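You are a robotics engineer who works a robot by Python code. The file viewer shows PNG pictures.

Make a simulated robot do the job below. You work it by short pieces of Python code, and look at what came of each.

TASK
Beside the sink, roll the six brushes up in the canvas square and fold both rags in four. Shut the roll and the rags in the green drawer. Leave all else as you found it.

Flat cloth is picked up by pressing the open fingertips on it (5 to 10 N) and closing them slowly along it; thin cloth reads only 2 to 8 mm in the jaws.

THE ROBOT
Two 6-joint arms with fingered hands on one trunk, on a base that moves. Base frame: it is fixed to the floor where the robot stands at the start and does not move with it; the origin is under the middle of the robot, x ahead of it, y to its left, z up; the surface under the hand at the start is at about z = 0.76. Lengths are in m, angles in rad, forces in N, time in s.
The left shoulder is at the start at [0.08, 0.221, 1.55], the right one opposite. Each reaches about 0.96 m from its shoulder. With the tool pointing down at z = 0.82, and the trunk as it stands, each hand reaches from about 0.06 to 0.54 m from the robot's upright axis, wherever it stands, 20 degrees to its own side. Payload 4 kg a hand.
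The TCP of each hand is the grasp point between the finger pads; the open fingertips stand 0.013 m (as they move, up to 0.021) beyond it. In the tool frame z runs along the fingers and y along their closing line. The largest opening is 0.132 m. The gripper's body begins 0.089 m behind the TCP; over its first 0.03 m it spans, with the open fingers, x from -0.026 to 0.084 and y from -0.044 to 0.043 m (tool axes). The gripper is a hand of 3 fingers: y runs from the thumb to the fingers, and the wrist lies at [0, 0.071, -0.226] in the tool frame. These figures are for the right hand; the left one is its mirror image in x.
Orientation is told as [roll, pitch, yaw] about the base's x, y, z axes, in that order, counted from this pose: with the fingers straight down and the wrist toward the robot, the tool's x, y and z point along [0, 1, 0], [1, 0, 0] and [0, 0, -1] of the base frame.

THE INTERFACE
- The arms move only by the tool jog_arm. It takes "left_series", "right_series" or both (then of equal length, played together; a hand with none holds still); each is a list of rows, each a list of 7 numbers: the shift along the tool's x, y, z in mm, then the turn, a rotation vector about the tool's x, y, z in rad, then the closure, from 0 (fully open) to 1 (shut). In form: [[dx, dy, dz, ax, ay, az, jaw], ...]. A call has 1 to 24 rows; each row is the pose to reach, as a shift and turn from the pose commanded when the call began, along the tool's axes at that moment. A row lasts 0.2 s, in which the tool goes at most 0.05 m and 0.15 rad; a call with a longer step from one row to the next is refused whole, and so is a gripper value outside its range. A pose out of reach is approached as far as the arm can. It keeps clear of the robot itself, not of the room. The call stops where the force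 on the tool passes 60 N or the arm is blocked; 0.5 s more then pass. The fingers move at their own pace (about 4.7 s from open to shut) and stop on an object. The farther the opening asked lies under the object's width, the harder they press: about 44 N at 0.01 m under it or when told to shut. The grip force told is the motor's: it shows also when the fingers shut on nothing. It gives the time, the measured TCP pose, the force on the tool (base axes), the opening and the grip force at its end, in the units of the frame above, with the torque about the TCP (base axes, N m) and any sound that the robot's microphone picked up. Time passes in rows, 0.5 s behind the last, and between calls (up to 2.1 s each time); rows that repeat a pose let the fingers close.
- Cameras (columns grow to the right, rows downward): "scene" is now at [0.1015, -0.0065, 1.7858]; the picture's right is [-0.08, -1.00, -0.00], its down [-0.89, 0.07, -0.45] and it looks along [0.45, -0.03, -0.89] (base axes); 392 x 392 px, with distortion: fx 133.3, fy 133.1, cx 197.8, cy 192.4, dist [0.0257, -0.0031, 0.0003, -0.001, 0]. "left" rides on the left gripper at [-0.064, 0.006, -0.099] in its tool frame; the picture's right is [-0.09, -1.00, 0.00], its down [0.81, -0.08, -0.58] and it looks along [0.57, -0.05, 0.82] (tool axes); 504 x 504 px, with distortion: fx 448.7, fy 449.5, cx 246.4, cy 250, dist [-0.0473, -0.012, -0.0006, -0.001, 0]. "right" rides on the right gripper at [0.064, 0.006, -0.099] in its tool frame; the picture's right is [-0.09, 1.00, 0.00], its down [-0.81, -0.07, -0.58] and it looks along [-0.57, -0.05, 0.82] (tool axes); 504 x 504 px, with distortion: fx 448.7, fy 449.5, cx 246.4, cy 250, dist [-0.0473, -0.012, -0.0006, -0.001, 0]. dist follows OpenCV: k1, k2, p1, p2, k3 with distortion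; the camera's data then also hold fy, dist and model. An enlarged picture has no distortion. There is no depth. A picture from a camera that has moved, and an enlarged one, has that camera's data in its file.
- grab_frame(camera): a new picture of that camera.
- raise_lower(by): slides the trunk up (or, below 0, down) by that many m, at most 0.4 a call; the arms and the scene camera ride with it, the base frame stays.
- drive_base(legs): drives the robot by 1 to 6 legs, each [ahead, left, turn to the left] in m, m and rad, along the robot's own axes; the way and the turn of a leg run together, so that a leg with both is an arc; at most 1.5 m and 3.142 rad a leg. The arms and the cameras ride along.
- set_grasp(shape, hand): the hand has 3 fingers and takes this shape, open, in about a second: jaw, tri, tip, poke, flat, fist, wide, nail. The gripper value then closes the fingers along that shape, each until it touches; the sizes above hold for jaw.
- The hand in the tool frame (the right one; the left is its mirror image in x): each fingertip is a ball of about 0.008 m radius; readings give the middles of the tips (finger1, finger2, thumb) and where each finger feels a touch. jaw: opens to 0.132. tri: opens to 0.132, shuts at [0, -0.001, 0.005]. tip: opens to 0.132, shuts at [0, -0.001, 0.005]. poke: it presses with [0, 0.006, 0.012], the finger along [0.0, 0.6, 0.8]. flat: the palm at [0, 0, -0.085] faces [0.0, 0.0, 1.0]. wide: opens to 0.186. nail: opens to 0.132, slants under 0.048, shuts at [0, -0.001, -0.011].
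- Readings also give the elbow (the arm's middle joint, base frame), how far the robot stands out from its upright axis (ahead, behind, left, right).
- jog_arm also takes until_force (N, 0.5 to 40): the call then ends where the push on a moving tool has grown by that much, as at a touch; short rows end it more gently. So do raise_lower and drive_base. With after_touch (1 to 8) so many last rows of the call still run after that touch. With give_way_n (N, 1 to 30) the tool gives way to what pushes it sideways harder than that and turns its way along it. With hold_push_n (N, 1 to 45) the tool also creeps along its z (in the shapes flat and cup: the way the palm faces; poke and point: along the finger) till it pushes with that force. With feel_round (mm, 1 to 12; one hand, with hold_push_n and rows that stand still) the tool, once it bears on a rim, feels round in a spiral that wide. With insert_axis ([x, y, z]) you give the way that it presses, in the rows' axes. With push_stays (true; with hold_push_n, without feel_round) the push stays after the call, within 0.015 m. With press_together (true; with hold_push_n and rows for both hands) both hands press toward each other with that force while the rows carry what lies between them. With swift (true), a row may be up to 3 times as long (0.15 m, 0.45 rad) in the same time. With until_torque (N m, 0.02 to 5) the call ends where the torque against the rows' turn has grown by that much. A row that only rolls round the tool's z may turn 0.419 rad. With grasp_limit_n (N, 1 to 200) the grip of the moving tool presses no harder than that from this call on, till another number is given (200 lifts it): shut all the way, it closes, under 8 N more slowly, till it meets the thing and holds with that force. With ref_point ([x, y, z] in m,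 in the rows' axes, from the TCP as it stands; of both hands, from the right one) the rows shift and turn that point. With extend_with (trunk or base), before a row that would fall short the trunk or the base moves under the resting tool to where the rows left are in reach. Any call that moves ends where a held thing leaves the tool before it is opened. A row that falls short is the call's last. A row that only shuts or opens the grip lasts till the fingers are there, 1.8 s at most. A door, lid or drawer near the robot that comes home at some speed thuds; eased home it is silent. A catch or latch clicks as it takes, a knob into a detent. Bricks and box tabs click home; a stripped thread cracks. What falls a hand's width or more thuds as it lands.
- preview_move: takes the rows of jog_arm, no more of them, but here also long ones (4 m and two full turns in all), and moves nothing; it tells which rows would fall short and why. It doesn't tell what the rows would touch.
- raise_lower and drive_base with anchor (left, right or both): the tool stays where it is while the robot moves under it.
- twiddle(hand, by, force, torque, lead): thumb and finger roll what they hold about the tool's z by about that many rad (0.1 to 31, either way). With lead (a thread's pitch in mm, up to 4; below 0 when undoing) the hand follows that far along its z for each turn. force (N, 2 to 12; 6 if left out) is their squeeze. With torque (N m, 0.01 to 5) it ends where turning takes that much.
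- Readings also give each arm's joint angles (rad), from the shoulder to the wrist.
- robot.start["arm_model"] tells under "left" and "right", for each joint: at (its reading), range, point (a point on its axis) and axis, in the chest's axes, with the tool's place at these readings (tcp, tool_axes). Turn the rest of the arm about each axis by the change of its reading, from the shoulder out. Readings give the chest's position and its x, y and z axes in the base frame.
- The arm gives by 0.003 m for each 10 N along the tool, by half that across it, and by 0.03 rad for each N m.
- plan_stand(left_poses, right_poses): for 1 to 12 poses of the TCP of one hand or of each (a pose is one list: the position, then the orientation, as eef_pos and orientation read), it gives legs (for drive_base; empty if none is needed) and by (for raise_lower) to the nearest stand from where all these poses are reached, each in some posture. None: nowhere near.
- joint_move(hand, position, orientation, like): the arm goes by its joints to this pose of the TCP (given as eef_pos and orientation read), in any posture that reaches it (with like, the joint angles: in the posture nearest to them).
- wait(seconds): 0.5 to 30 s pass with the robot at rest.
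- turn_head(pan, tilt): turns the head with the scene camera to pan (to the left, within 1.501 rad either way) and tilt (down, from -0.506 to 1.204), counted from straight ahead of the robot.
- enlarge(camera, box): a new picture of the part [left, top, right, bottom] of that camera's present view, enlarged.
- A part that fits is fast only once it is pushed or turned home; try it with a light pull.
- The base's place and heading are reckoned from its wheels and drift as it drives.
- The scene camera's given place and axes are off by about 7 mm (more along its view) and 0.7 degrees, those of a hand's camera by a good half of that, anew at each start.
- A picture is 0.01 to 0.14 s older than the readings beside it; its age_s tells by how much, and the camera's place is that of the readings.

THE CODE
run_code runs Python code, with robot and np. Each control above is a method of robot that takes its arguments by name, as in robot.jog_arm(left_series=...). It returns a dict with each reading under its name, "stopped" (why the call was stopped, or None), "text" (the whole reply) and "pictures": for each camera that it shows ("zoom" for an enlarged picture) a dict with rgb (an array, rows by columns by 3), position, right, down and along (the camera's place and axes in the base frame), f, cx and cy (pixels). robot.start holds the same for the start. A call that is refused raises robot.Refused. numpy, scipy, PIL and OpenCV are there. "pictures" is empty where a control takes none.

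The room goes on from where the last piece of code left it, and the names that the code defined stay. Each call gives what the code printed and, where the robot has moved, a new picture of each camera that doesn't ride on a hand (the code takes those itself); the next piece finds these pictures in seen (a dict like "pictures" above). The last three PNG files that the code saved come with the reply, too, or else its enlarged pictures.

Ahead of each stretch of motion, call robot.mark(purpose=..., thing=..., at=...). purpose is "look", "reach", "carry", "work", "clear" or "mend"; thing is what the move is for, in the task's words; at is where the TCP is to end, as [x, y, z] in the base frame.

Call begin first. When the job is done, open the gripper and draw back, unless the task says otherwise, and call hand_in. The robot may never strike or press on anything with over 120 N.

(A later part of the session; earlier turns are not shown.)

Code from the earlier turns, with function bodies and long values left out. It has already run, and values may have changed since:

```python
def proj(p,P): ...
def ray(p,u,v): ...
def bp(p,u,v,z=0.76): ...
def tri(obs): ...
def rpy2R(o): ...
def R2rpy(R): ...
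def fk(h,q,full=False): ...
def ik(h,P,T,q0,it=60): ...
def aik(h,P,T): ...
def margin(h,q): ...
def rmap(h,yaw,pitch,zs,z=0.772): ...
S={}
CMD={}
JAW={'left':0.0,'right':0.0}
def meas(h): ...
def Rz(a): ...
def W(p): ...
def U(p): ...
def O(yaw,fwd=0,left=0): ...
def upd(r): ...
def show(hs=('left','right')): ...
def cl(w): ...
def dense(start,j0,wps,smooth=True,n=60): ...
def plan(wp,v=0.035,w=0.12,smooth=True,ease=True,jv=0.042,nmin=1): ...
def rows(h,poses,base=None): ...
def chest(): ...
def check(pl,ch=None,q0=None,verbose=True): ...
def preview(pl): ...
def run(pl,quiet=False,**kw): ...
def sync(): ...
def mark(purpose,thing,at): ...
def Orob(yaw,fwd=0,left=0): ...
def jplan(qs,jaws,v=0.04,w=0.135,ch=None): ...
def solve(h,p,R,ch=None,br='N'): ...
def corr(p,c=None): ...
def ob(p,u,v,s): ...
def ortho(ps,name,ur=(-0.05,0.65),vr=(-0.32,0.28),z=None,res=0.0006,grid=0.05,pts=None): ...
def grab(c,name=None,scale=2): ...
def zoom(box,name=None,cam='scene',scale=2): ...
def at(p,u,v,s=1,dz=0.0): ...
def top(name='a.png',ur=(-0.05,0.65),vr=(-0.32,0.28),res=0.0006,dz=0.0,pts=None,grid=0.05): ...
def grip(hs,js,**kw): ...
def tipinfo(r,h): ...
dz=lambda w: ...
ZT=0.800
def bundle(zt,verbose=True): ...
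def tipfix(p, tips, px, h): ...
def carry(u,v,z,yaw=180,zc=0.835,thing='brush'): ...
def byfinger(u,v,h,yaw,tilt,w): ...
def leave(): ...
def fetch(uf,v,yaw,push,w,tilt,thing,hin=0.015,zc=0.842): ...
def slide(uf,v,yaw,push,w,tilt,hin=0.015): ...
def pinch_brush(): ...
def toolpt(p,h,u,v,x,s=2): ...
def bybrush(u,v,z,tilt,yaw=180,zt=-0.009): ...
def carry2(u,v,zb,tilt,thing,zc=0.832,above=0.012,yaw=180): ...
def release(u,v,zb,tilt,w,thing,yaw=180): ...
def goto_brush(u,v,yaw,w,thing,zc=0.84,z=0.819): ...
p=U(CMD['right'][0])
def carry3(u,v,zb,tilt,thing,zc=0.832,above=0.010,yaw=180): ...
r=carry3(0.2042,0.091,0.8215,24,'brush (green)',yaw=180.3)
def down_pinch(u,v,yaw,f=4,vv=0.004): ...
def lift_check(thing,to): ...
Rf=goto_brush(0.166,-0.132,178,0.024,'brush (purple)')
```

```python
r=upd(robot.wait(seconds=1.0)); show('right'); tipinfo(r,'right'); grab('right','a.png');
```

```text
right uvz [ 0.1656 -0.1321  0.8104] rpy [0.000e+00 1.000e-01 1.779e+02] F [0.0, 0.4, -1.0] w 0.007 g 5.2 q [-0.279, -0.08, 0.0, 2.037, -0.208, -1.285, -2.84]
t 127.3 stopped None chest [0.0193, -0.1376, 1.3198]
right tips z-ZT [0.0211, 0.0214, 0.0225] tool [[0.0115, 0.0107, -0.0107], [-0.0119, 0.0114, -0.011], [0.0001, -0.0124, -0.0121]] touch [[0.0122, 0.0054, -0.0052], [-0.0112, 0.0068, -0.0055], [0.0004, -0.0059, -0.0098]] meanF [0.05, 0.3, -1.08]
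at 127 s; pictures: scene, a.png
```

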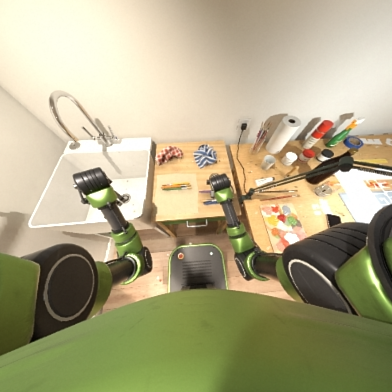

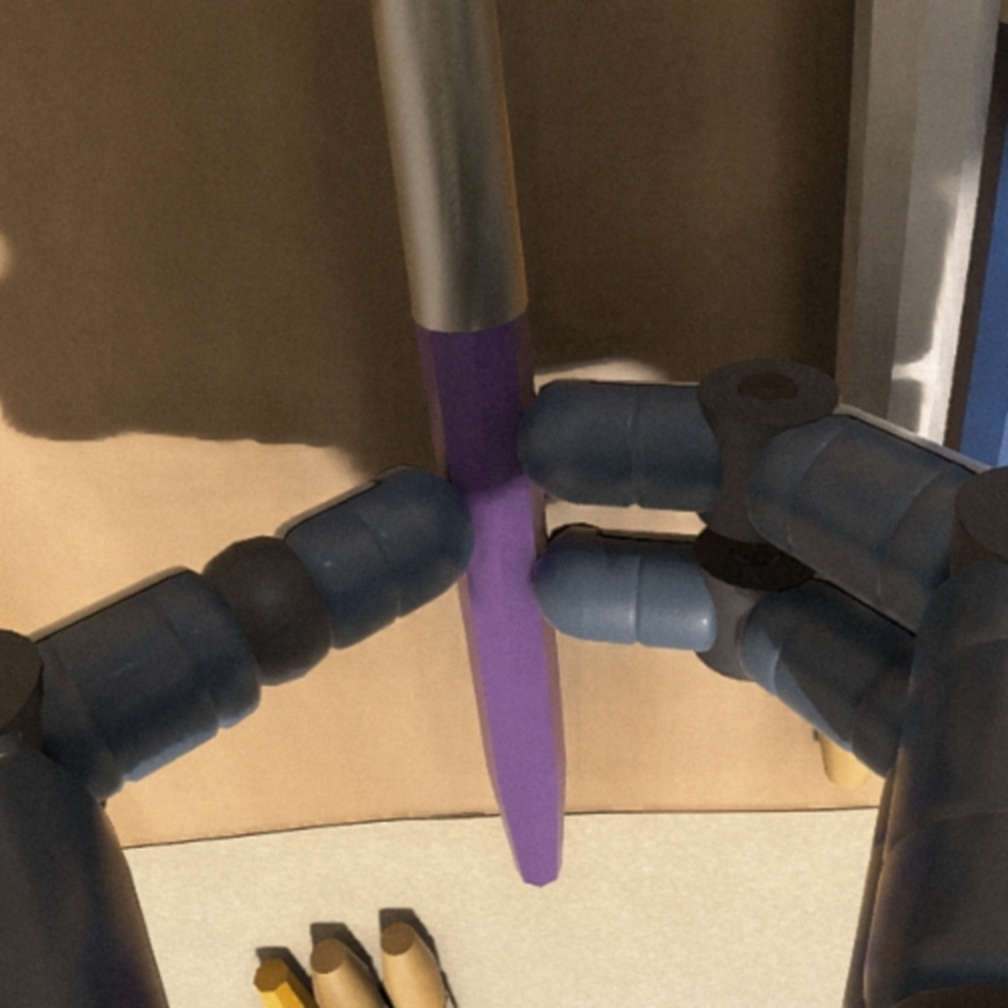

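```python
pl=plan({'right':[(W([0.168,-0.11,0.818]),),(W([0.18,0.06,0.826]),O(181.5)),(W([0.215,0.091,0.8285]),),(W([0.2315,0.092,0.825]),)]},v=0.022); check(pl); r=run(pl); tipinfo(r,'right')
Rf=grab('right','c.png')
if not r['stopped']:
    Rf=release(0.2315,0.092,0.8240,0,0.02,'brush (purple)',yaw=181.5) if False else None
```

```text
right 13 rows; maxerr 0.0002 bad [] maxdq 0.08 minmargin 0.18 qend [-0.67  0.35  0.    1.53 -0.41 -1.31 -2.51] elbow zmin 0.94
right joints allow a turn about the tool's z of: [1.396, -0.349]
right uvz [0.2308 0.0923 0.8241] rpy [-3.000e-01 -1.000e-01 -1.786e+02] F [-0.3, 0.2, -0.7] w 0.007 g 5.0 q [-0.675, 0.346, 0.0, 1.543, -0.407, -1.318, -2.508]
t 130.3 stopped None chest [0.0199, -0.1367, 1.3198]
right tips z-ZT [0.0348, 0.0352, 0.0362] tool [[0.0115, 0.0107, -0.0107], [-0.0119, 0.0114, -0.011], [0.0001, -0.0124, -0.0121]] touch [[0.0118, 0.0046, -0.0053], [-0.0113, 0.0057, -0.005], [-0.0004, -0.0057, -0.0087]] meanF None
at 130 s; pictures: scene, c.png
```

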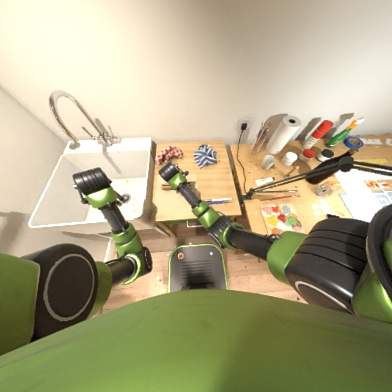

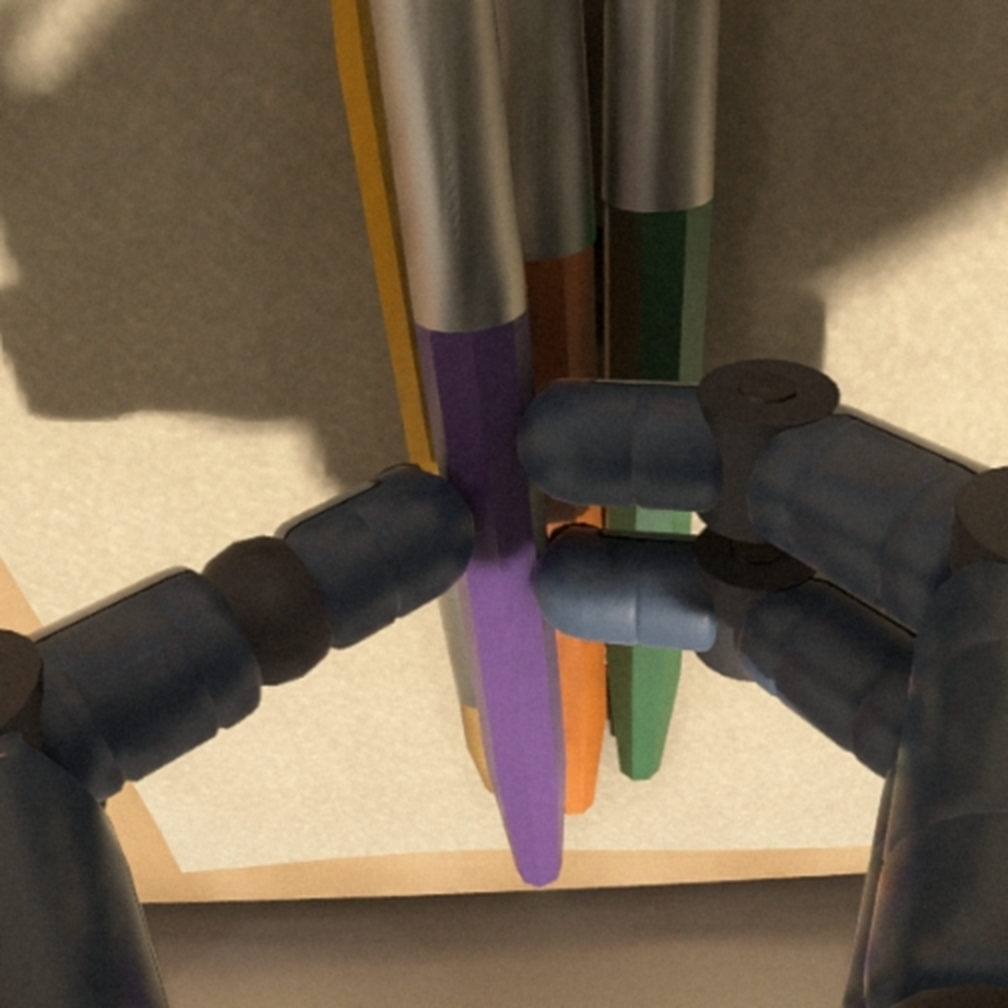

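```python
def release2(u,v,z,yaw,w,thing,tilt=0):
    r=run(plan({'right':[(W([u,v,z]),O(yaw,tilt))]},v=0.004),quiet=True); tipinfo(r,'right'); show('right')
    JAW['right']=cl(S['right_width']); mark('clear',thing,CMD['right'][0]+[0,0,0.02])
    r=grip('right',[cl(w)]); tipinfo(r,'right')
    return grab('right','a.png')
Rf=release2(0.2315,0.092,0.8175,181.5,0.02,'brush (purple)')
ortho([Rf],'b.png',ur=(0.16,0.30),vr=(0.02,0.24),z=ZT+0.02,res=0.0002,grid=0.01);
zs=top('c.png',ur=(0.02,0.2),vr=(-0.28,0.0),res=0.0003,dz=0.007,grid=0.01)
```

```text
right joints allow a turn about the tool's z of: [1.396, -0.349]
right tips z-ZT [0.0269, 0.0274, 0.0284] tool [[0.0115, 0.0107, -0.0107], [-0.0119, 0.0114, -0.011], [0.0001, -0.0124, -0.0121]] touch [[0.0123, 0.0036, -0.0058], [-0.0115, 0.0058, -0.0051], [-0.0005, -0.0061, -0.0084]] meanF None
right uvz [0.2305 0.0922 0.8163] rpy [  -0.3    0.  -178.6] F [0.2, 0.3, 0.0] w 0.007 g 5.3 q [-0.675, 0.34, 0.0, 1.527, -0.41, -1.297, -2.499]
t 131.2 stopped None chest [0.0198, -0.1367, 1.3198]
right joints allow a turn about the tool's z of: [1.396, -0.349]
right uvz [0.2305 0.0922 0.8163] rpy [  -0.3    0.  -178.6] F [0.5, 0.3, -0.3] w 0.0195 g 0.1 q [-0.675, 0.34, 0.0, 1.527, -0.41, -1.297, -2.499]
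t 132.3 stopped None chest [0.0198, -0.1367, 1.3198]
right tips z-ZT [0.0264, 0.0277, 0.0285] tool [[0.0119, 0.018, -0.0102], [-0.0112, 0.0176, -0.0113], [0.0005, -0.0193, -0.0122]] touch None meanF [0.23, 0.3, 0.02]
at 133 s; pictures: scene, a.png, b.png, c.png
```

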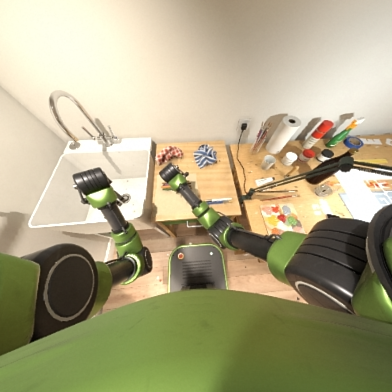

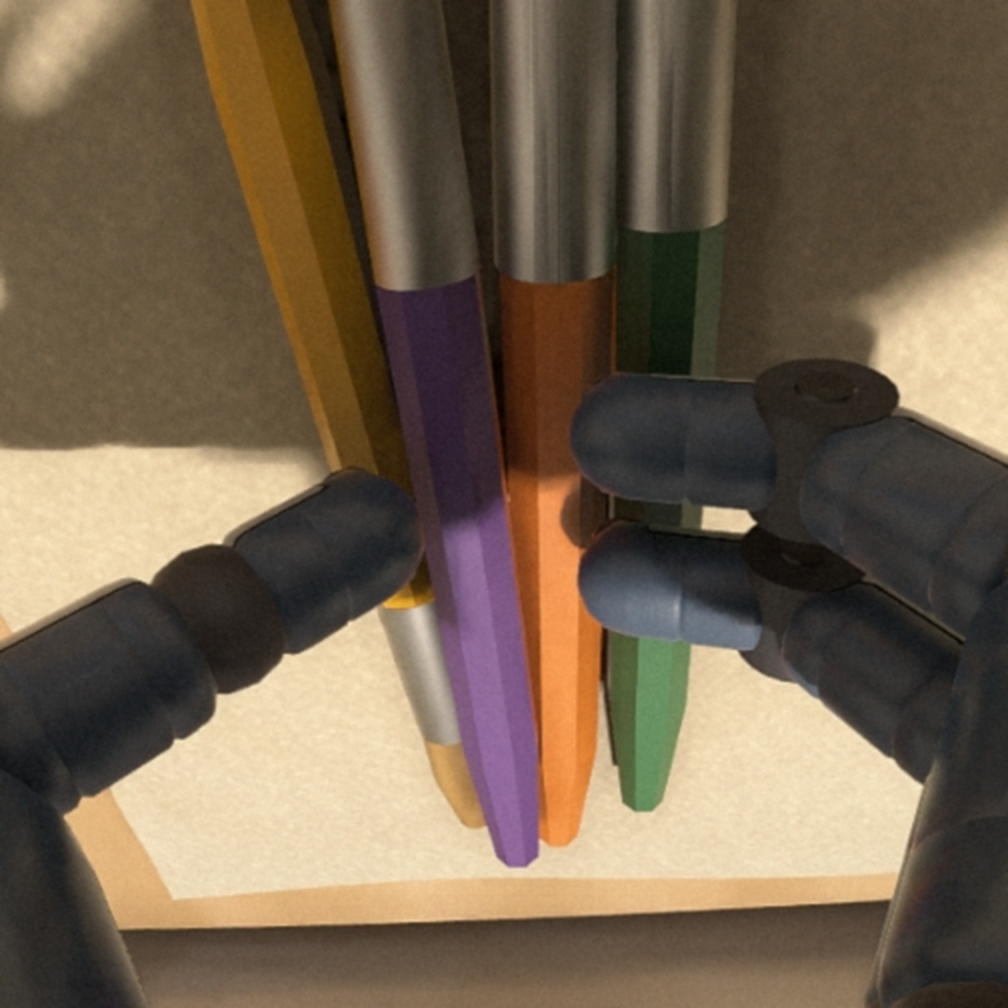

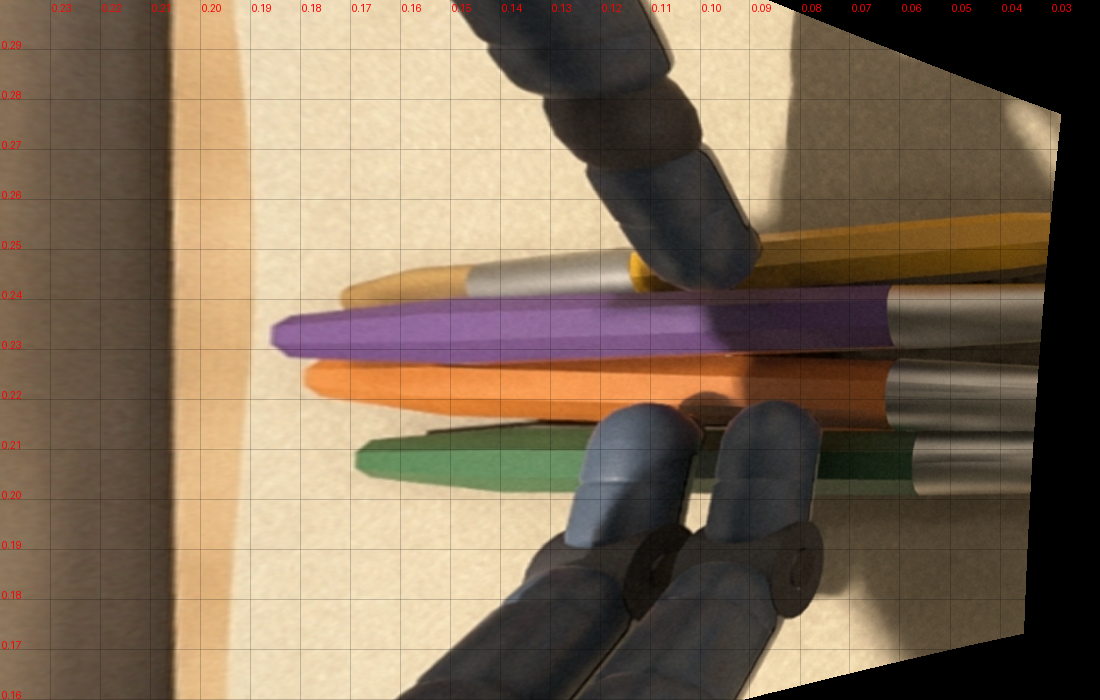

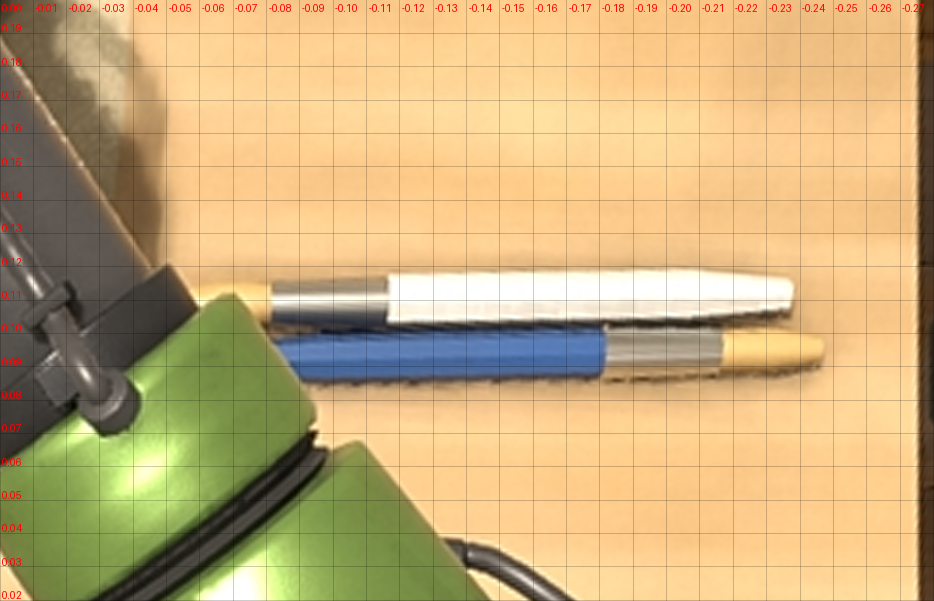

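```python
Rf=goto_brush(0.083,-0.153,180.5,0.024,'brush (blue)',zc=0.845,z=0.819)
ortho([Rf],'c.png',ur=(0.04,0.15),vr=(-0.22,-0.04),z=ZT+0.008,res=0.0002,grid=0.01,pts=[U(meas('right')[0]),U(meas('right')[0])+[0.0195,0,0]]);
```

```text
right 10 rows; maxerr 0.0000 bad [] maxdq 0.13 minmargin 0.11 qend [-0.27 -0.3   0.    2.26 -0.17 -1.28 -2.9 ] elbow zmin 0.94
right joints allow a turn about the tool's z of: [1.222, 0.0]
right uvz [ 0.0822 -0.153   0.8177] rpy [ 0.000e+00  1.000e-01 -1.795e+02] F [0.2, 0.7, -0.4] w 0.023 g 0.0 q [-0.278, -0.312, 0.0, 2.265, -0.176, -1.274, -2.885]
t 135.5 stopped None chest [0.019, -0.1376, 1.3198]
at 135 s; pictures: scene, c.png
```

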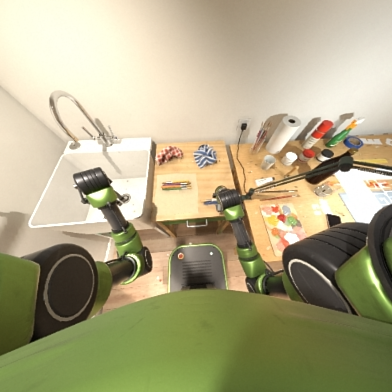

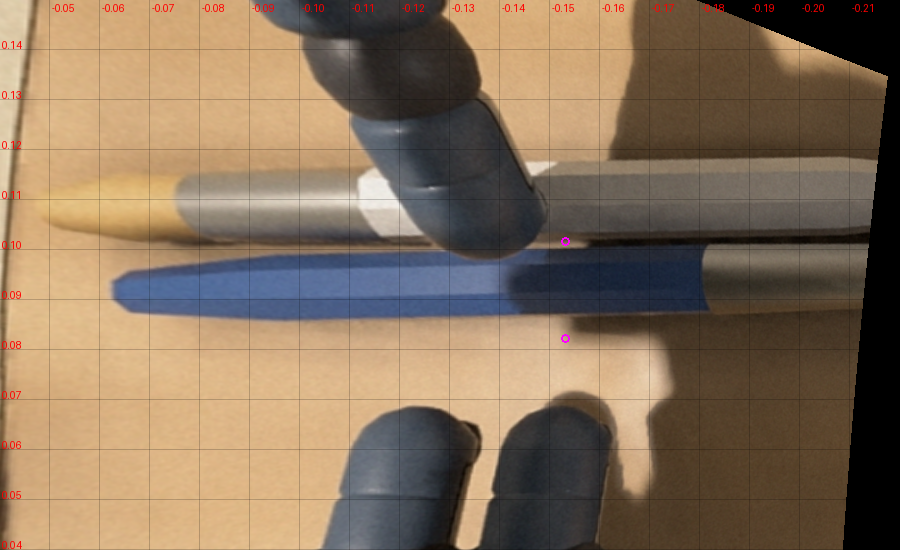

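```python
r=run(plan({'right':[(W([0.083,-0.153,0.813]),),(W([0.083,-0.153,0.791]),)]},v=0.002,ease=False),until_force=7); tipinfo(r,'right')
grab('right','a.png')
if meas('right')[0][2]<0.7994:
    r=grip('right',[1,1],grasp_limit_n=5,hold_push_n=6); tipinfo(r,'right')
    print(lift_check('brush (blue)',W([0.215,0.091,0.819])))
```

```text
right joints allow a turn about the tool's z of: [1.396, 0.0] | stopped in row 9 (right hand): the force on the tool changed by as much as was asked; the commanded pose now lies on the row's line, as far along as the tool got
right uvz [ 0.0817 -0.153   0.8058] rpy [ 1.000e-01  2.000e-01 -1.795e+02] F [-1.7, -0.1, 3.0] w 0.023 g 0.0 q [-0.279, -0.323, 0.0, 2.238, -0.183, -1.234, -2.876]
t 137.9 stopped stopped in row 9 (right hand): the force on the tool changed by as much as was asked; the commanded pose now lies on the row's line, as far along as the tool got chest [0.0185, -0.1377, 1.3197]
right tips z-ZT [0.0155, 0.0155, 0.0182] tool [[0.0117, 0.0199, -0.0098], [-0.0128, 0.0197, -0.0098], [-0.0002, -0.0211, -0.0123]] touch [None, None, [-0.0002, -0.0289, -0.0055]] meanF None
at 138 s; pictures: scene, a.png
```

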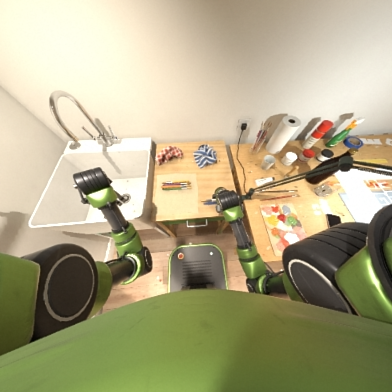

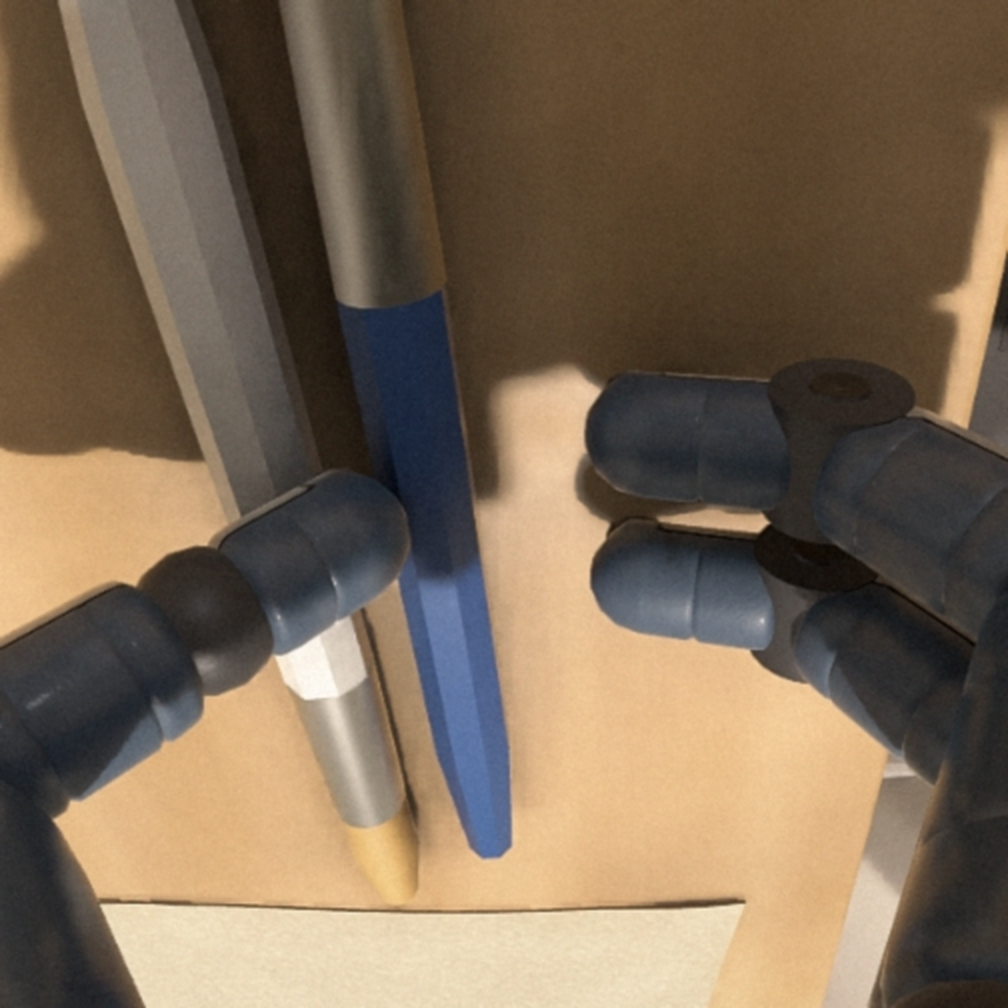

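```python
r=run(plan({'right':[(W([0.078,-0.153,0.8055]),),(W([0.072,-0.153,0.8025]),),(W([0.071,-0.153,0.791]),)]},v=0.002,ease=False),until_force=6); tipinfo(r,'right')
grab('right','a.png')
if meas('right')[0][2]<0.7994:
    r=grip('right',[1,1],grasp_limit_n=5,hold_push_n=6); tipinfo(r,'right')
    print(lift_check('brush (blue)',W([0.215,0.091,0.819])))
```

```text
right joints allow a turn about the tool's z of: [1.396, 0.0] | stopped in row 10 (right hand): the force on the tool changed by as much as was asked; the commanded pose now lies on the row's line, as far along as the tool got
right uvz [ 0.0729 -0.1533  0.8001] rpy [ 1.000e-01  0.000e+00 -1.795e+02] F [-0.4, 0.1, 0.1] w 0.0227 g 0.1 q [-0.288, -0.349, 0.0, 2.241, -0.188, -1.216, -2.864]
t 140.4 stopped stopped in row 10 (right hand): the force on the tool changed by as much as was asked; the commanded pose now lies on the row's line, as far along as the tool got chest [0.019, -0.1378, 1.3197]
right tips z-ZT [0.0099, 0.0099, 0.0124] tool [[0.0117, 0.0199, -0.0098], [-0.0128, 0.0197, -0.0098], [-0.0002, -0.0211, -0.0123]] touch None meanF None
at 140 s; pictures: scene, a.png
```

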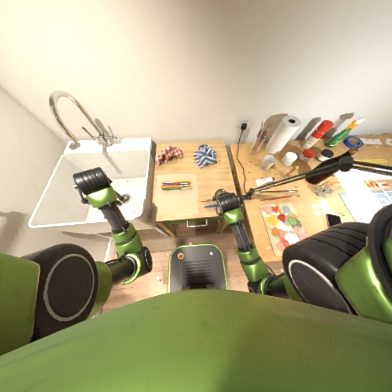

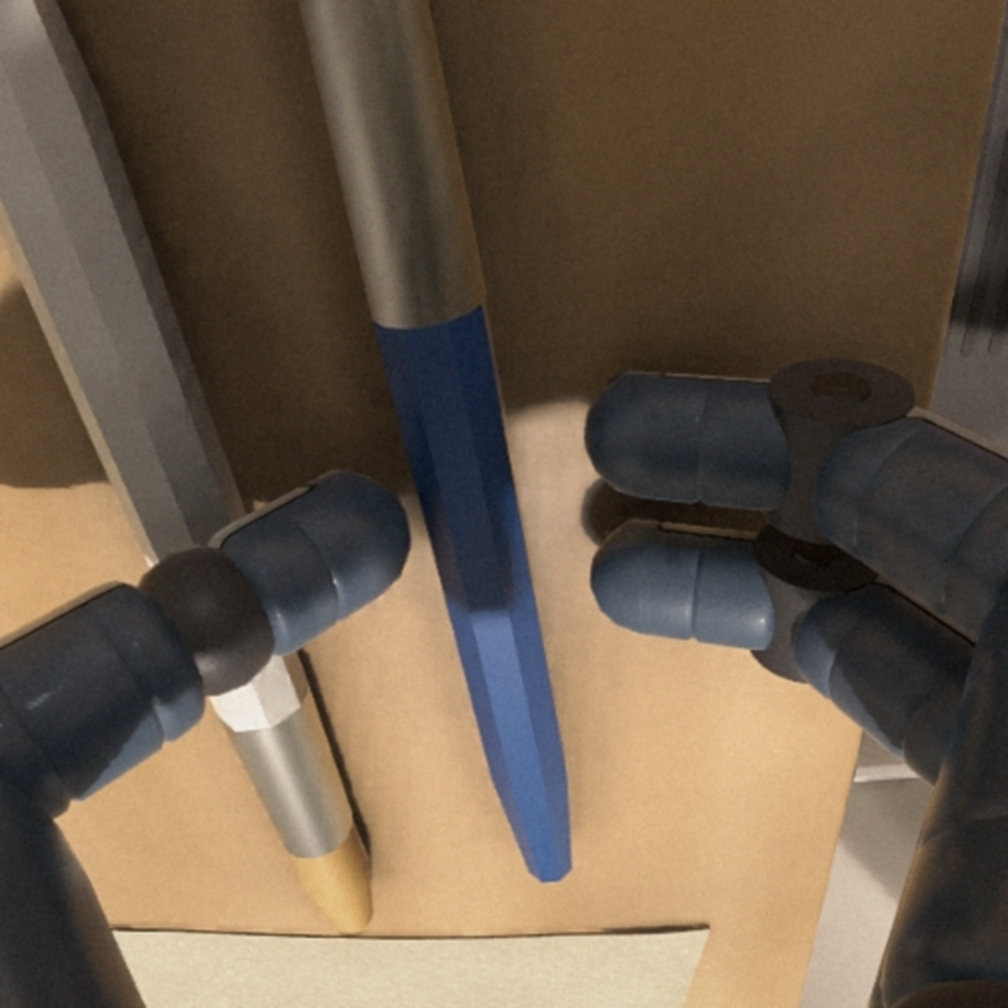

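```python
r=run(plan({'right':[(W([0.0695,-0.153,0.7995]),O(182.5)),(W([0.069,-0.153,0.793]),)]},v=0.002,ease=False),until_force=5); tipinfo(r,'right')
if meas('right')[0][2]<0.7994:
    r=grip('right',[1,1],grasp_limit_n=5,hold_push_n=6); tipinfo(r,'right'); grab('right','a.png')
    print(lift_check('brush (blue)',W([0.215,0.091,0.819])))
```

```text
right joints allow a turn about the tool's z of: [1.396, 0.0] | stopped in row 6 (right hand): the force on the tool changed by as much as was asked; the commanded pose now lies on the row's line, as far along as the tool got
right uvz [ 0.0685 -0.1526  0.7984] rpy [ 1.000e-01  0.000e+00 -1.776e+02] F [0.4, -0.2, 1.4] w 0.023 g 0.1 q [-0.286, -0.363, 0.0, 2.246, -0.166, -1.203, -2.897]
t 142.3 stopped stopped in row 6 (right hand): the force on the tool changed by as much as was asked; the commanded pose now lies on the row's line, as far along as the tool got chest [0.0188, -0.1378, 1.3197]
right tips z-ZT [0.0082, 0.0082, 0.0107] tool [[0.0117, 0.0199, -0.0098], [-0.0128, 0.0197, -0.0098], [-0.0002, -0.0211, -0.0123]] touch [None, None, [-0.0007, -0.0188, -0.0015]] meanF None
right joints allow a turn about the tool's z of: [1.396, 0.0]
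right uvz [ 0.0687 -0.1528  0.7969] rpy [ 1.000e-01  1.000e-01 -1.776e+02] F [0.4, -0.7, 6.3] w 0.0109 g 4.6 q [-0.286, -0.365, 0.0, 2.241, -0.166, -1.194, -2.897]
t 144.2 stopped None chest [0.0184, -0.1378, 1.3198]
right tips z-ZT [0.0074, 0.008, 0.0101] tool [[0.0121, 0.0114, -0.0105], [-0.0123, 0.0127, -0.0112], [-0.0001, -0.0143, -0.0132]] touch [[0.0111, 0.0051, -0.0119], [-0.0114, 0.0066, -0.0111], [-0.0004, -0.0092, -0.0085]] meanF [0.59, -0.51, 5.99]
right joints allow a turn about the tool's z of: [1.396, 0.0]
right uvz [ 0.068 -0.153  0.811] rpy [ 1.000e-01  0.000e+00 -1.776e+02] F [-0.3, 0.3, -0.1] w 0.0102 g 4.9 q [-0.284, -0.356, 0.0, 2.278, -0.162, -1.241, -2.906]
t 145.3 stopped None chest [0.0188, -0.1377, 1.3198]
right tips z-ZT [0.0215, 0.0222, 0.0242] tool [[0.0121, 0.0114, -0.0105], [-0.0123, 0.0127, -0.0112], [-0.0001, -0.0143, -0.0132]] touch [[0.011, 0.0055, -0.0113], [-0.0123, 0.0057, -0.0109], [-0.0005, -0.0078, -0.0111]] meanF None
True
at 145 s; pictures: scene, a.png, b.png
```

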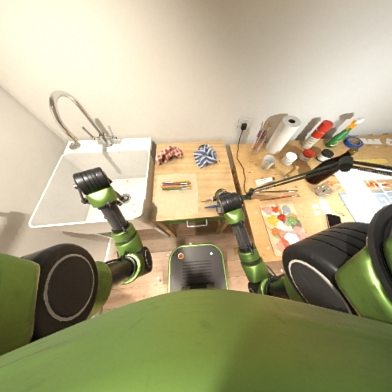

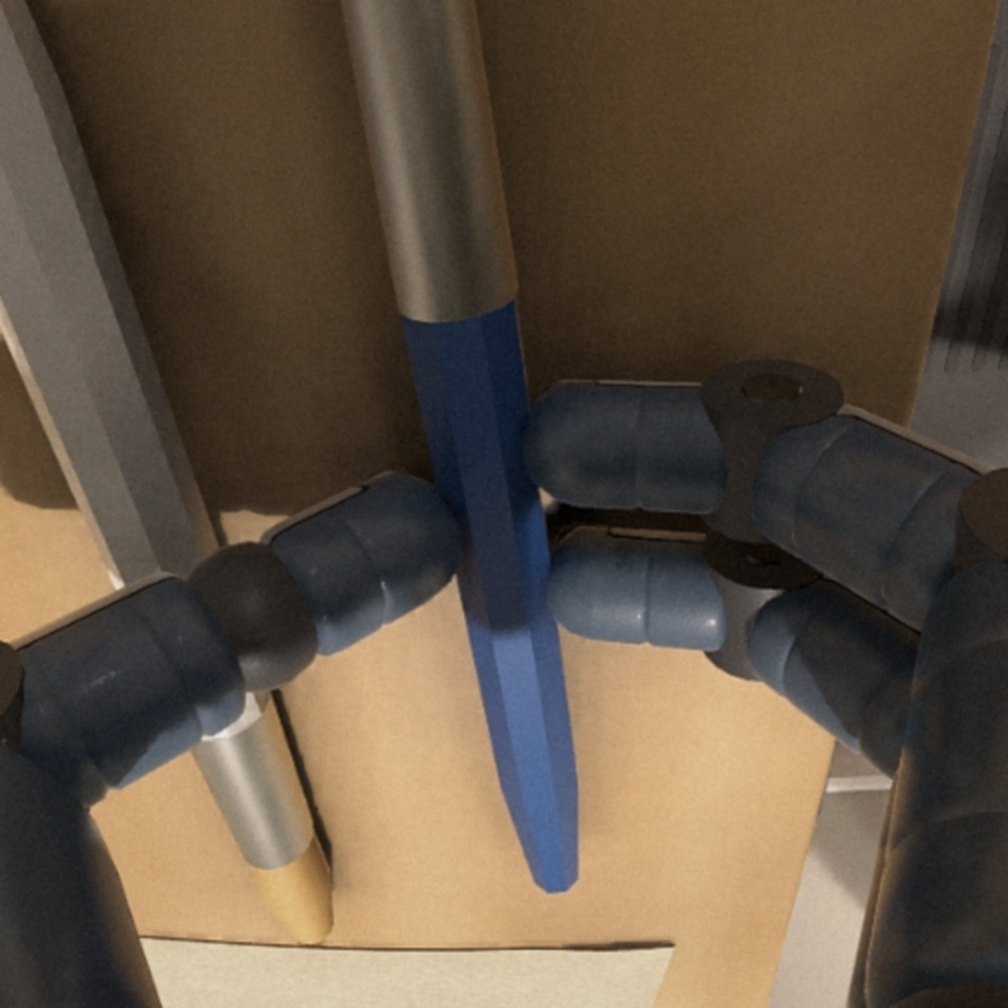

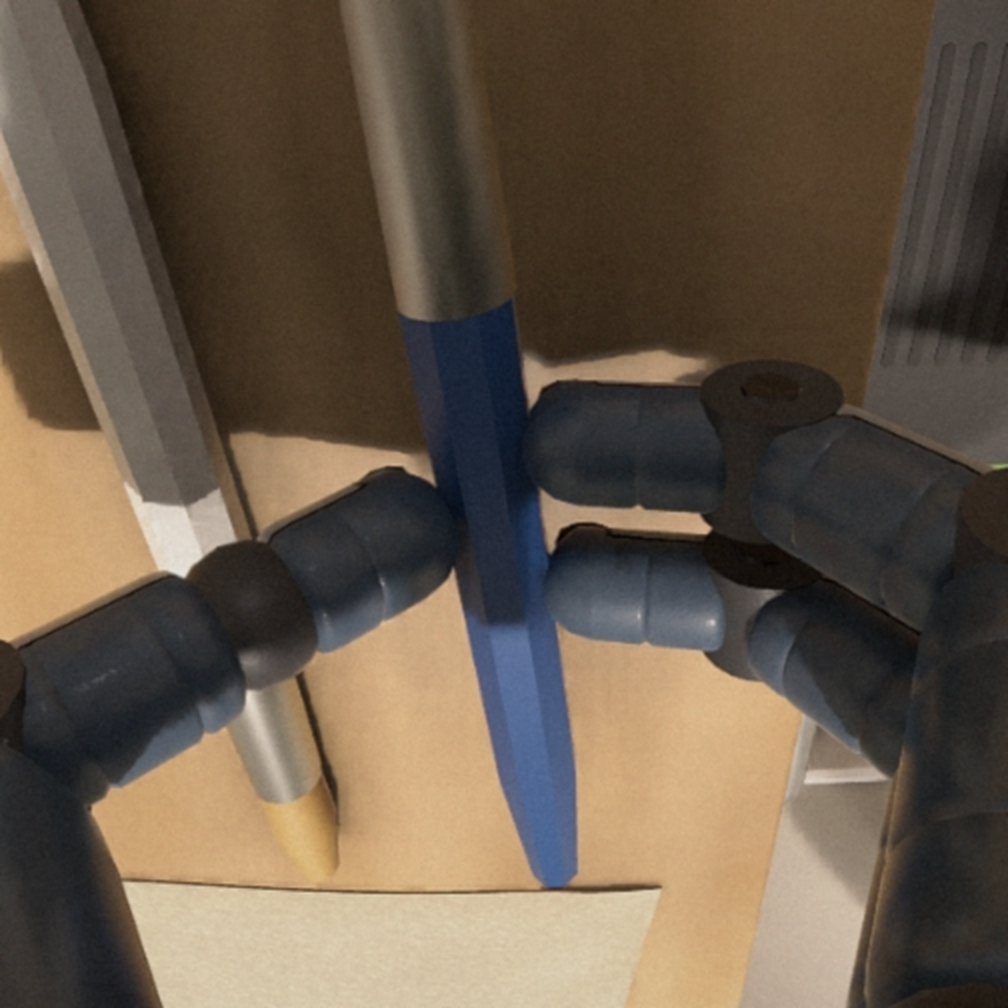

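```python
zs=top('c.png',ur=(0.15,0.34),vr=(-0.06,0.26),res=0.0003,dz=0.01,grid=0.01)
pl=plan({'right':[(W([0.075,-0.14,0.825]),),(W([0.185,0.065,0.834]),O(179.5)),(W([0.2135,0.091,0.8285]),)]},v=0.028); check(pl); r=run(pl); tipinfo(r,'right')
Rf=grab('right','a.png')
```

```text
right 12 rows; maxerr 0.0000 bad [] maxdq 0.10 minmargin 0.10 qend [-0.69  0.32  0.    1.58 -0.44 -1.36 -2.47] elbow zmin 0.94
right joints allow a turn about the tool's z of: [1.222, -0.349]
right uvz [0.2124 0.0912 0.8282] rpy [1.000e-01 0.000e+00 1.798e+02] F [-0.3, 0.5, -0.7] w 0.0102 g 5.3 q [-0.703, 0.314, 0.0, 1.6, -0.44, -1.365, -2.473]
t 148.3 stopped None chest [0.0197, -0.1368, 1.3198]
right tips z-ZT [0.0387, 0.0394, 0.0396] tool [[0.0121, 0.0114, -0.0105], [-0.0123, 0.0127, -0.0112], [0.0006, -0.0136, -0.0114]] touch [[0.0109, 0.0049, -0.0103], [-0.0119, 0.0058, -0.0109], [0.0006, -0.0071, -0.011]] meanF None
at 148 s; pictures: scene, c.png, a.png
```

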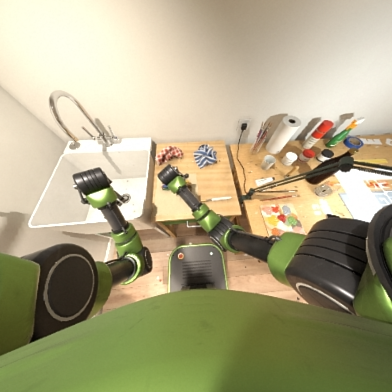

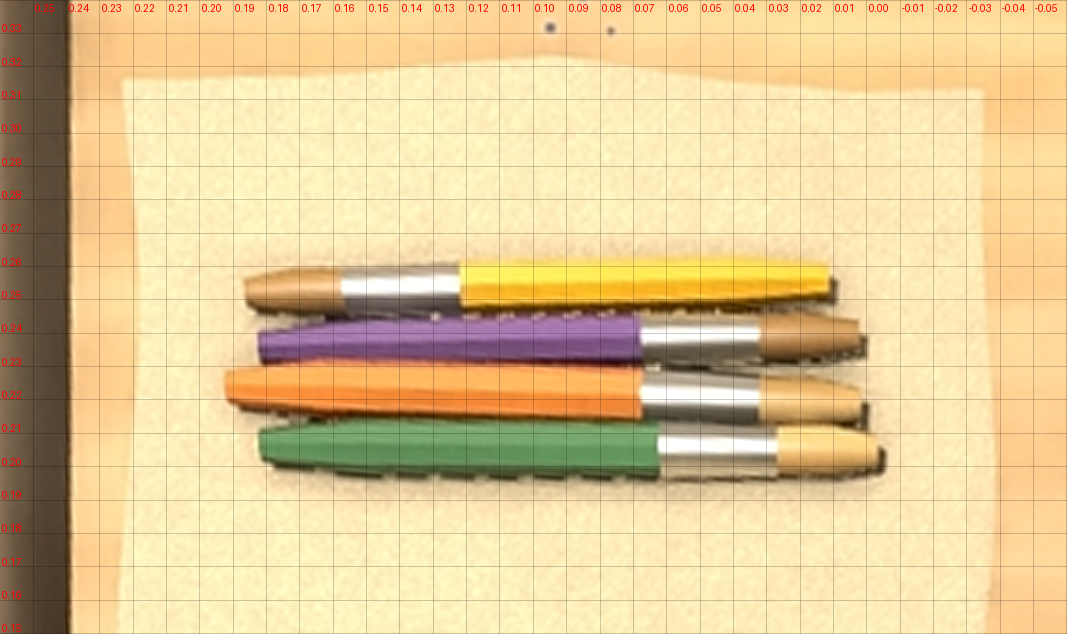

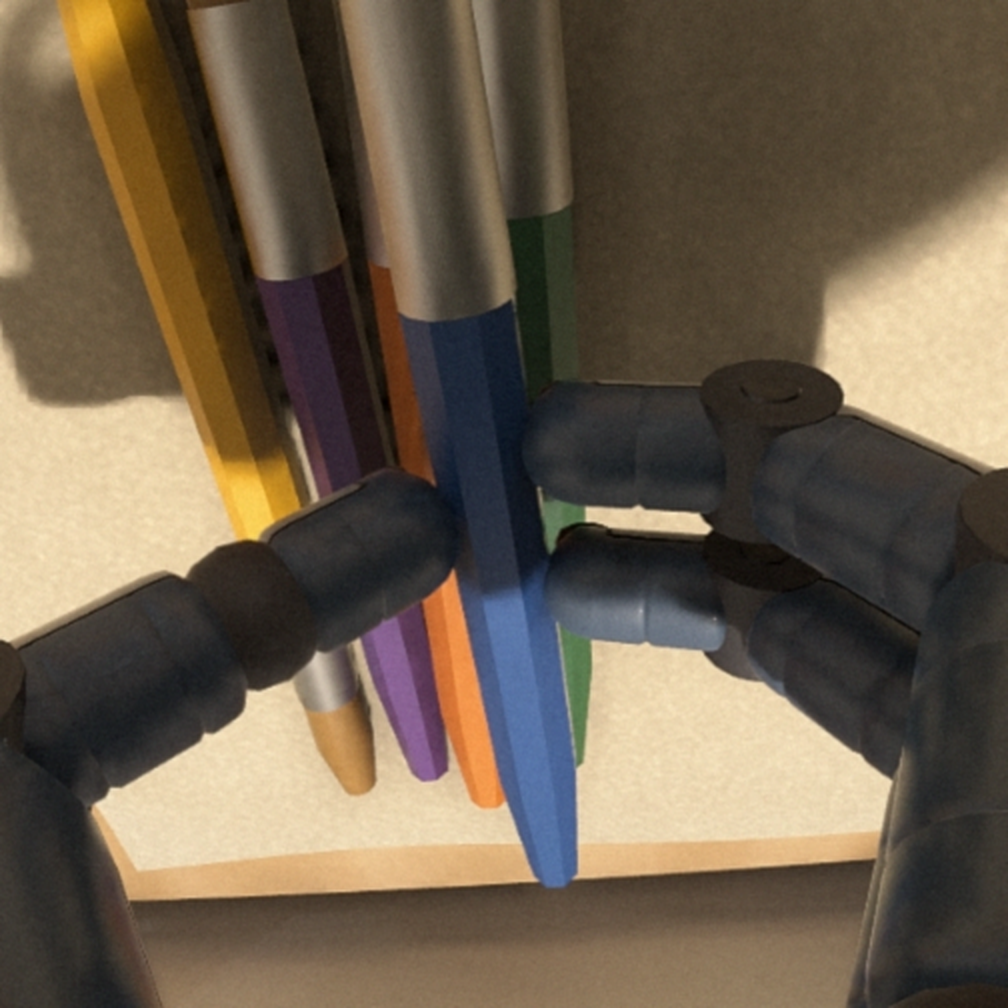

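```python
run(plan({'right':[(W([0.2315,0.091,0.823]),O(179))]},v=0.012),quiet=True)
Rf=release2(0.232,0.091,0.8165,179,0.02,'brush (blue)')
zs=top('c.png',ur=(0.02,0.2),vr=(-0.28,0.0),res=0.0003,dz=0.007,grid=0.01)
```

```text
right joints allow a turn about the tool's z of: [1.222, -0.349]
right joints allow a turn about the tool's z of: [1.396, -0.349]
right tips z-ZT [0.027, 0.0285, 0.0279] tool [[0.0121, 0.0114, -0.0105], [-0.0112, 0.0115, -0.012], [0.0006, -0.0136, -0.0114]] touch [[0.0113, 0.0052, -0.0105], [-0.0116, 0.0058, -0.0108], [0.0006, -0.0066, -0.0113]] meanF None
right uvz [0.2309 0.091  0.8165] rpy [  0.2   0.  179.3] F [-0.6, 0.7, -0.3] w 0.0102 g 5.0 q [-0.681, 0.347, 0.0, 1.52, -0.438, -1.314, -2.464]
t 150.2 stopped None chest [0.0198, -0.1367, 1.3198]
right joints allow a turn about the tool's z of: [1.396, -0.349]
right uvz [0.2308 0.0911 0.8166] rpy [  0.2   0.  179.3] F [-0.6, 0.7, 0.2] w 0.0189 g 0.1 q [-0.681, 0.346, 0.0, 1.52, -0.438, -1.316, -2.464]
t 151.2 stopped None chest [0.0198, -0.1367, 1.3198]
right tips z-ZT [0.0275, 0.0274, 0.0289] tool [[0.0115, 0.0173, -0.0109], [-0.0122, 0.0168, -0.0108], [0.0001, -0.0192, -0.0123]] touch None meanF [-0.55, 0.53, -0.08]
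at 151 s; pictures: scene, a.png, c.png
```

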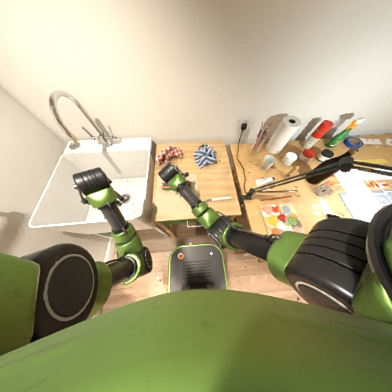

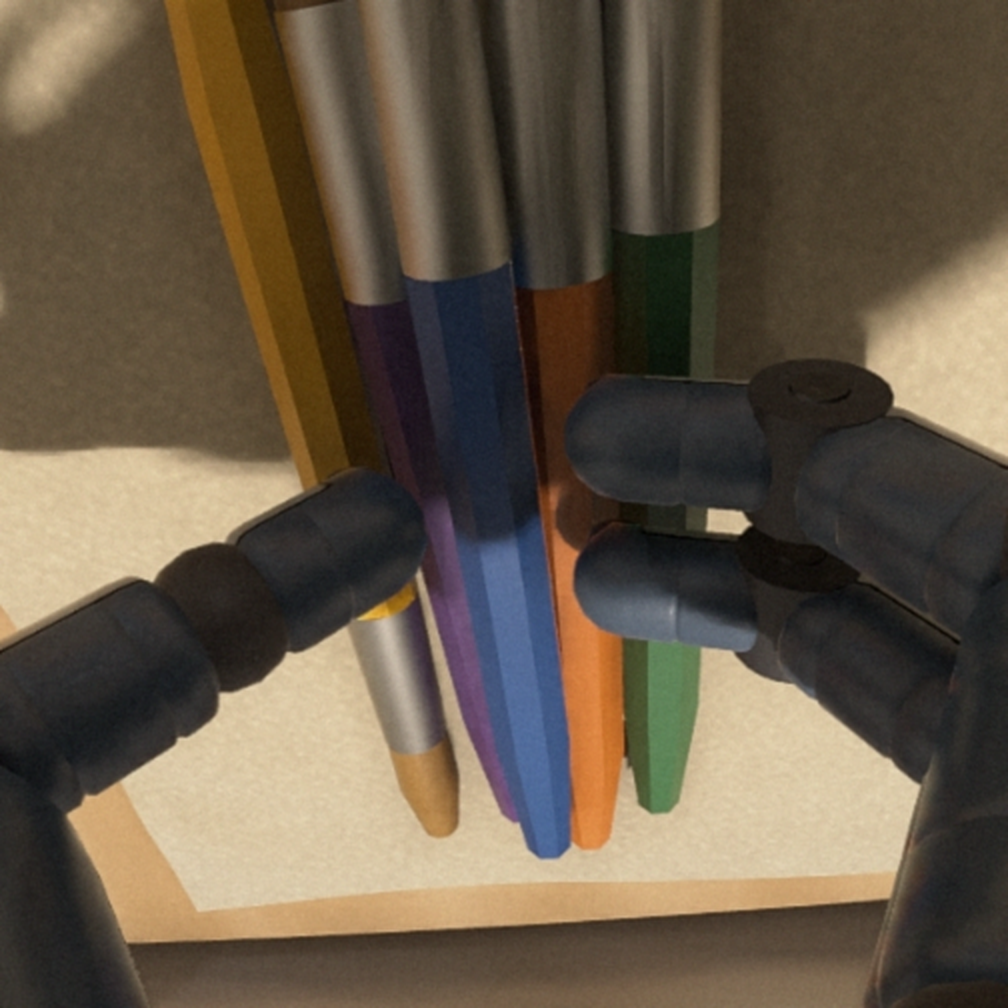

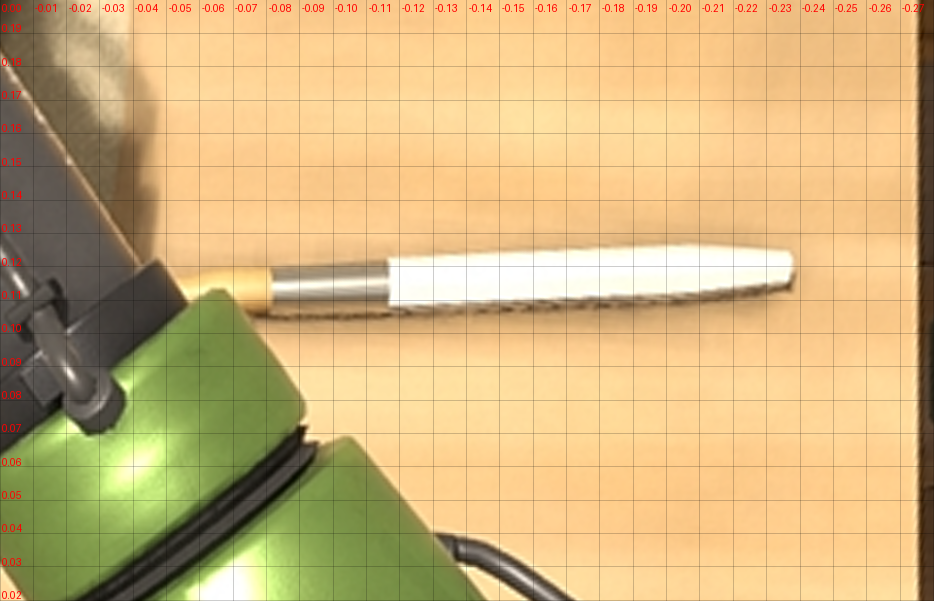

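```python
Rf=goto_brush(0.1175,-0.143,182.3,0.025,'brush (white)',zc=0.848)
if down_pinch(0.1178,-0.143,182.3): print(lift_check('brush (white)',W([0.215,0.091,0.819])))
zs=top('c.png',ur=(0.15,0.34),vr=(-0.06,0.26),res=0.0003,dz=0.01,grid=0.01)
```

```text
right 10 rows; maxerr 0.0000 bad [] maxdq 0.12 minmargin 0.07 qend [-0.26 -0.2   0.    2.18 -0.14 -1.29 -2.93] elbow zmin 0.94
right joints allow a turn about the tool's z of: [1.396, 0.0]
right uvz [ 0.1164 -0.1432  0.8192] rpy [-1.000e-01 -3.000e-01 -1.777e+02] F [-0.3, 1.0, -0.1] w 0.0237 g 0.1 q [-0.269, -0.208, 0.0, 2.187, -0.147, -1.299, -2.927]
t 153.6 stopped None chest [0.0189, -0.1378, 1.3198]
right joints allow a turn about the tool's z of: [1.396, 0.0] | stopped in row 8 (right hand): the force on the tool changed by as much as was asked; the commanded pose now lies on the row's line, as far along as the tool got
right uvz [ 0.117  -0.1428  0.7986] rpy [   0.    -0.2 -177.8] F [-0.6, -0.2, 0.1] w 0.024 g 0.0 q [-0.271, -0.222, 0.0, 2.136, -0.154, -1.236, -2.915]
t 155.8 stopped stopped in row 8 (right hand): the force on the tool changed by as much as was asked; the commanded pose now lies on the row's line, as far along as the tool got chest [0.0191, -0.1377, 1.3197]
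right tips z-ZT [0.0086, 0.0102, 0.0102] tool [[0.0128, 0.0193, -0.0099], [-0.0118, 0.0197, -0.0115], [-0.0001, -0.0206, -0.0117]] touch [None, None, [0.0018, -0.02, -0.0006]] meanF None
right joints allow a turn about the tool's z of: [1.396, 0.0]
right uvz [ 0.1175 -0.143   0.7974] rpy [ 0.000e+00  1.000e-01 -1.777e+02] F [-0.4, 0.1, 5.8] w 0.0102 g 5.0 q [-0.269, -0.225, 0.0, 2.133, -0.152, -1.222, -2.916]
t 157.7 stopped None chest [0.0184, -0.1374, 1.3198]
right tips z-ZT [0.0075, 0.0076, 0.0106] tool [[0.0124, 0.0123, -0.0101], [-0.0129, 0.0135, -0.0102], [0.0003, -0.0131, -0.0132]] touch [[0.0109, 0.0068, -0.0098], [-0.0126, 0.007, -0.0108], [0.0004, -0.0079, -0.0079]] meanF [-0.37, 0.07, 6.15]
right joints allow a turn about the tool's z of: [1.396, 0.0]
right uvz [ 0.1168 -0.1429  0.8108] rpy [ 0.000e+00 -1.000e-01 -1.777e+02] F [-0.5, 0.6, -0.9] w 0.0096 g 4.8 q [-0.271, -0.216, 0.0, 2.166, -0.152, -1.269, -2.922]
t 158.8 stopped None chest [0.0191, -0.1377, 1.3198]
right tips z-ZT [0.0209, 0.0215, 0.0222] tool [[0.0124, 0.0123, -0.0101], [-0.0112, 0.0134, -0.0107], [0.0003, -0.014, -0.0114]] touch [[0.0109, 0.0064, -0.0098], [-0.012, 0.007, -0.0102], [-0.0001, -0.0068, -0.012]] meanF None
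True
at 159 s; pictures: scene, a.png, b.png, c.png
```

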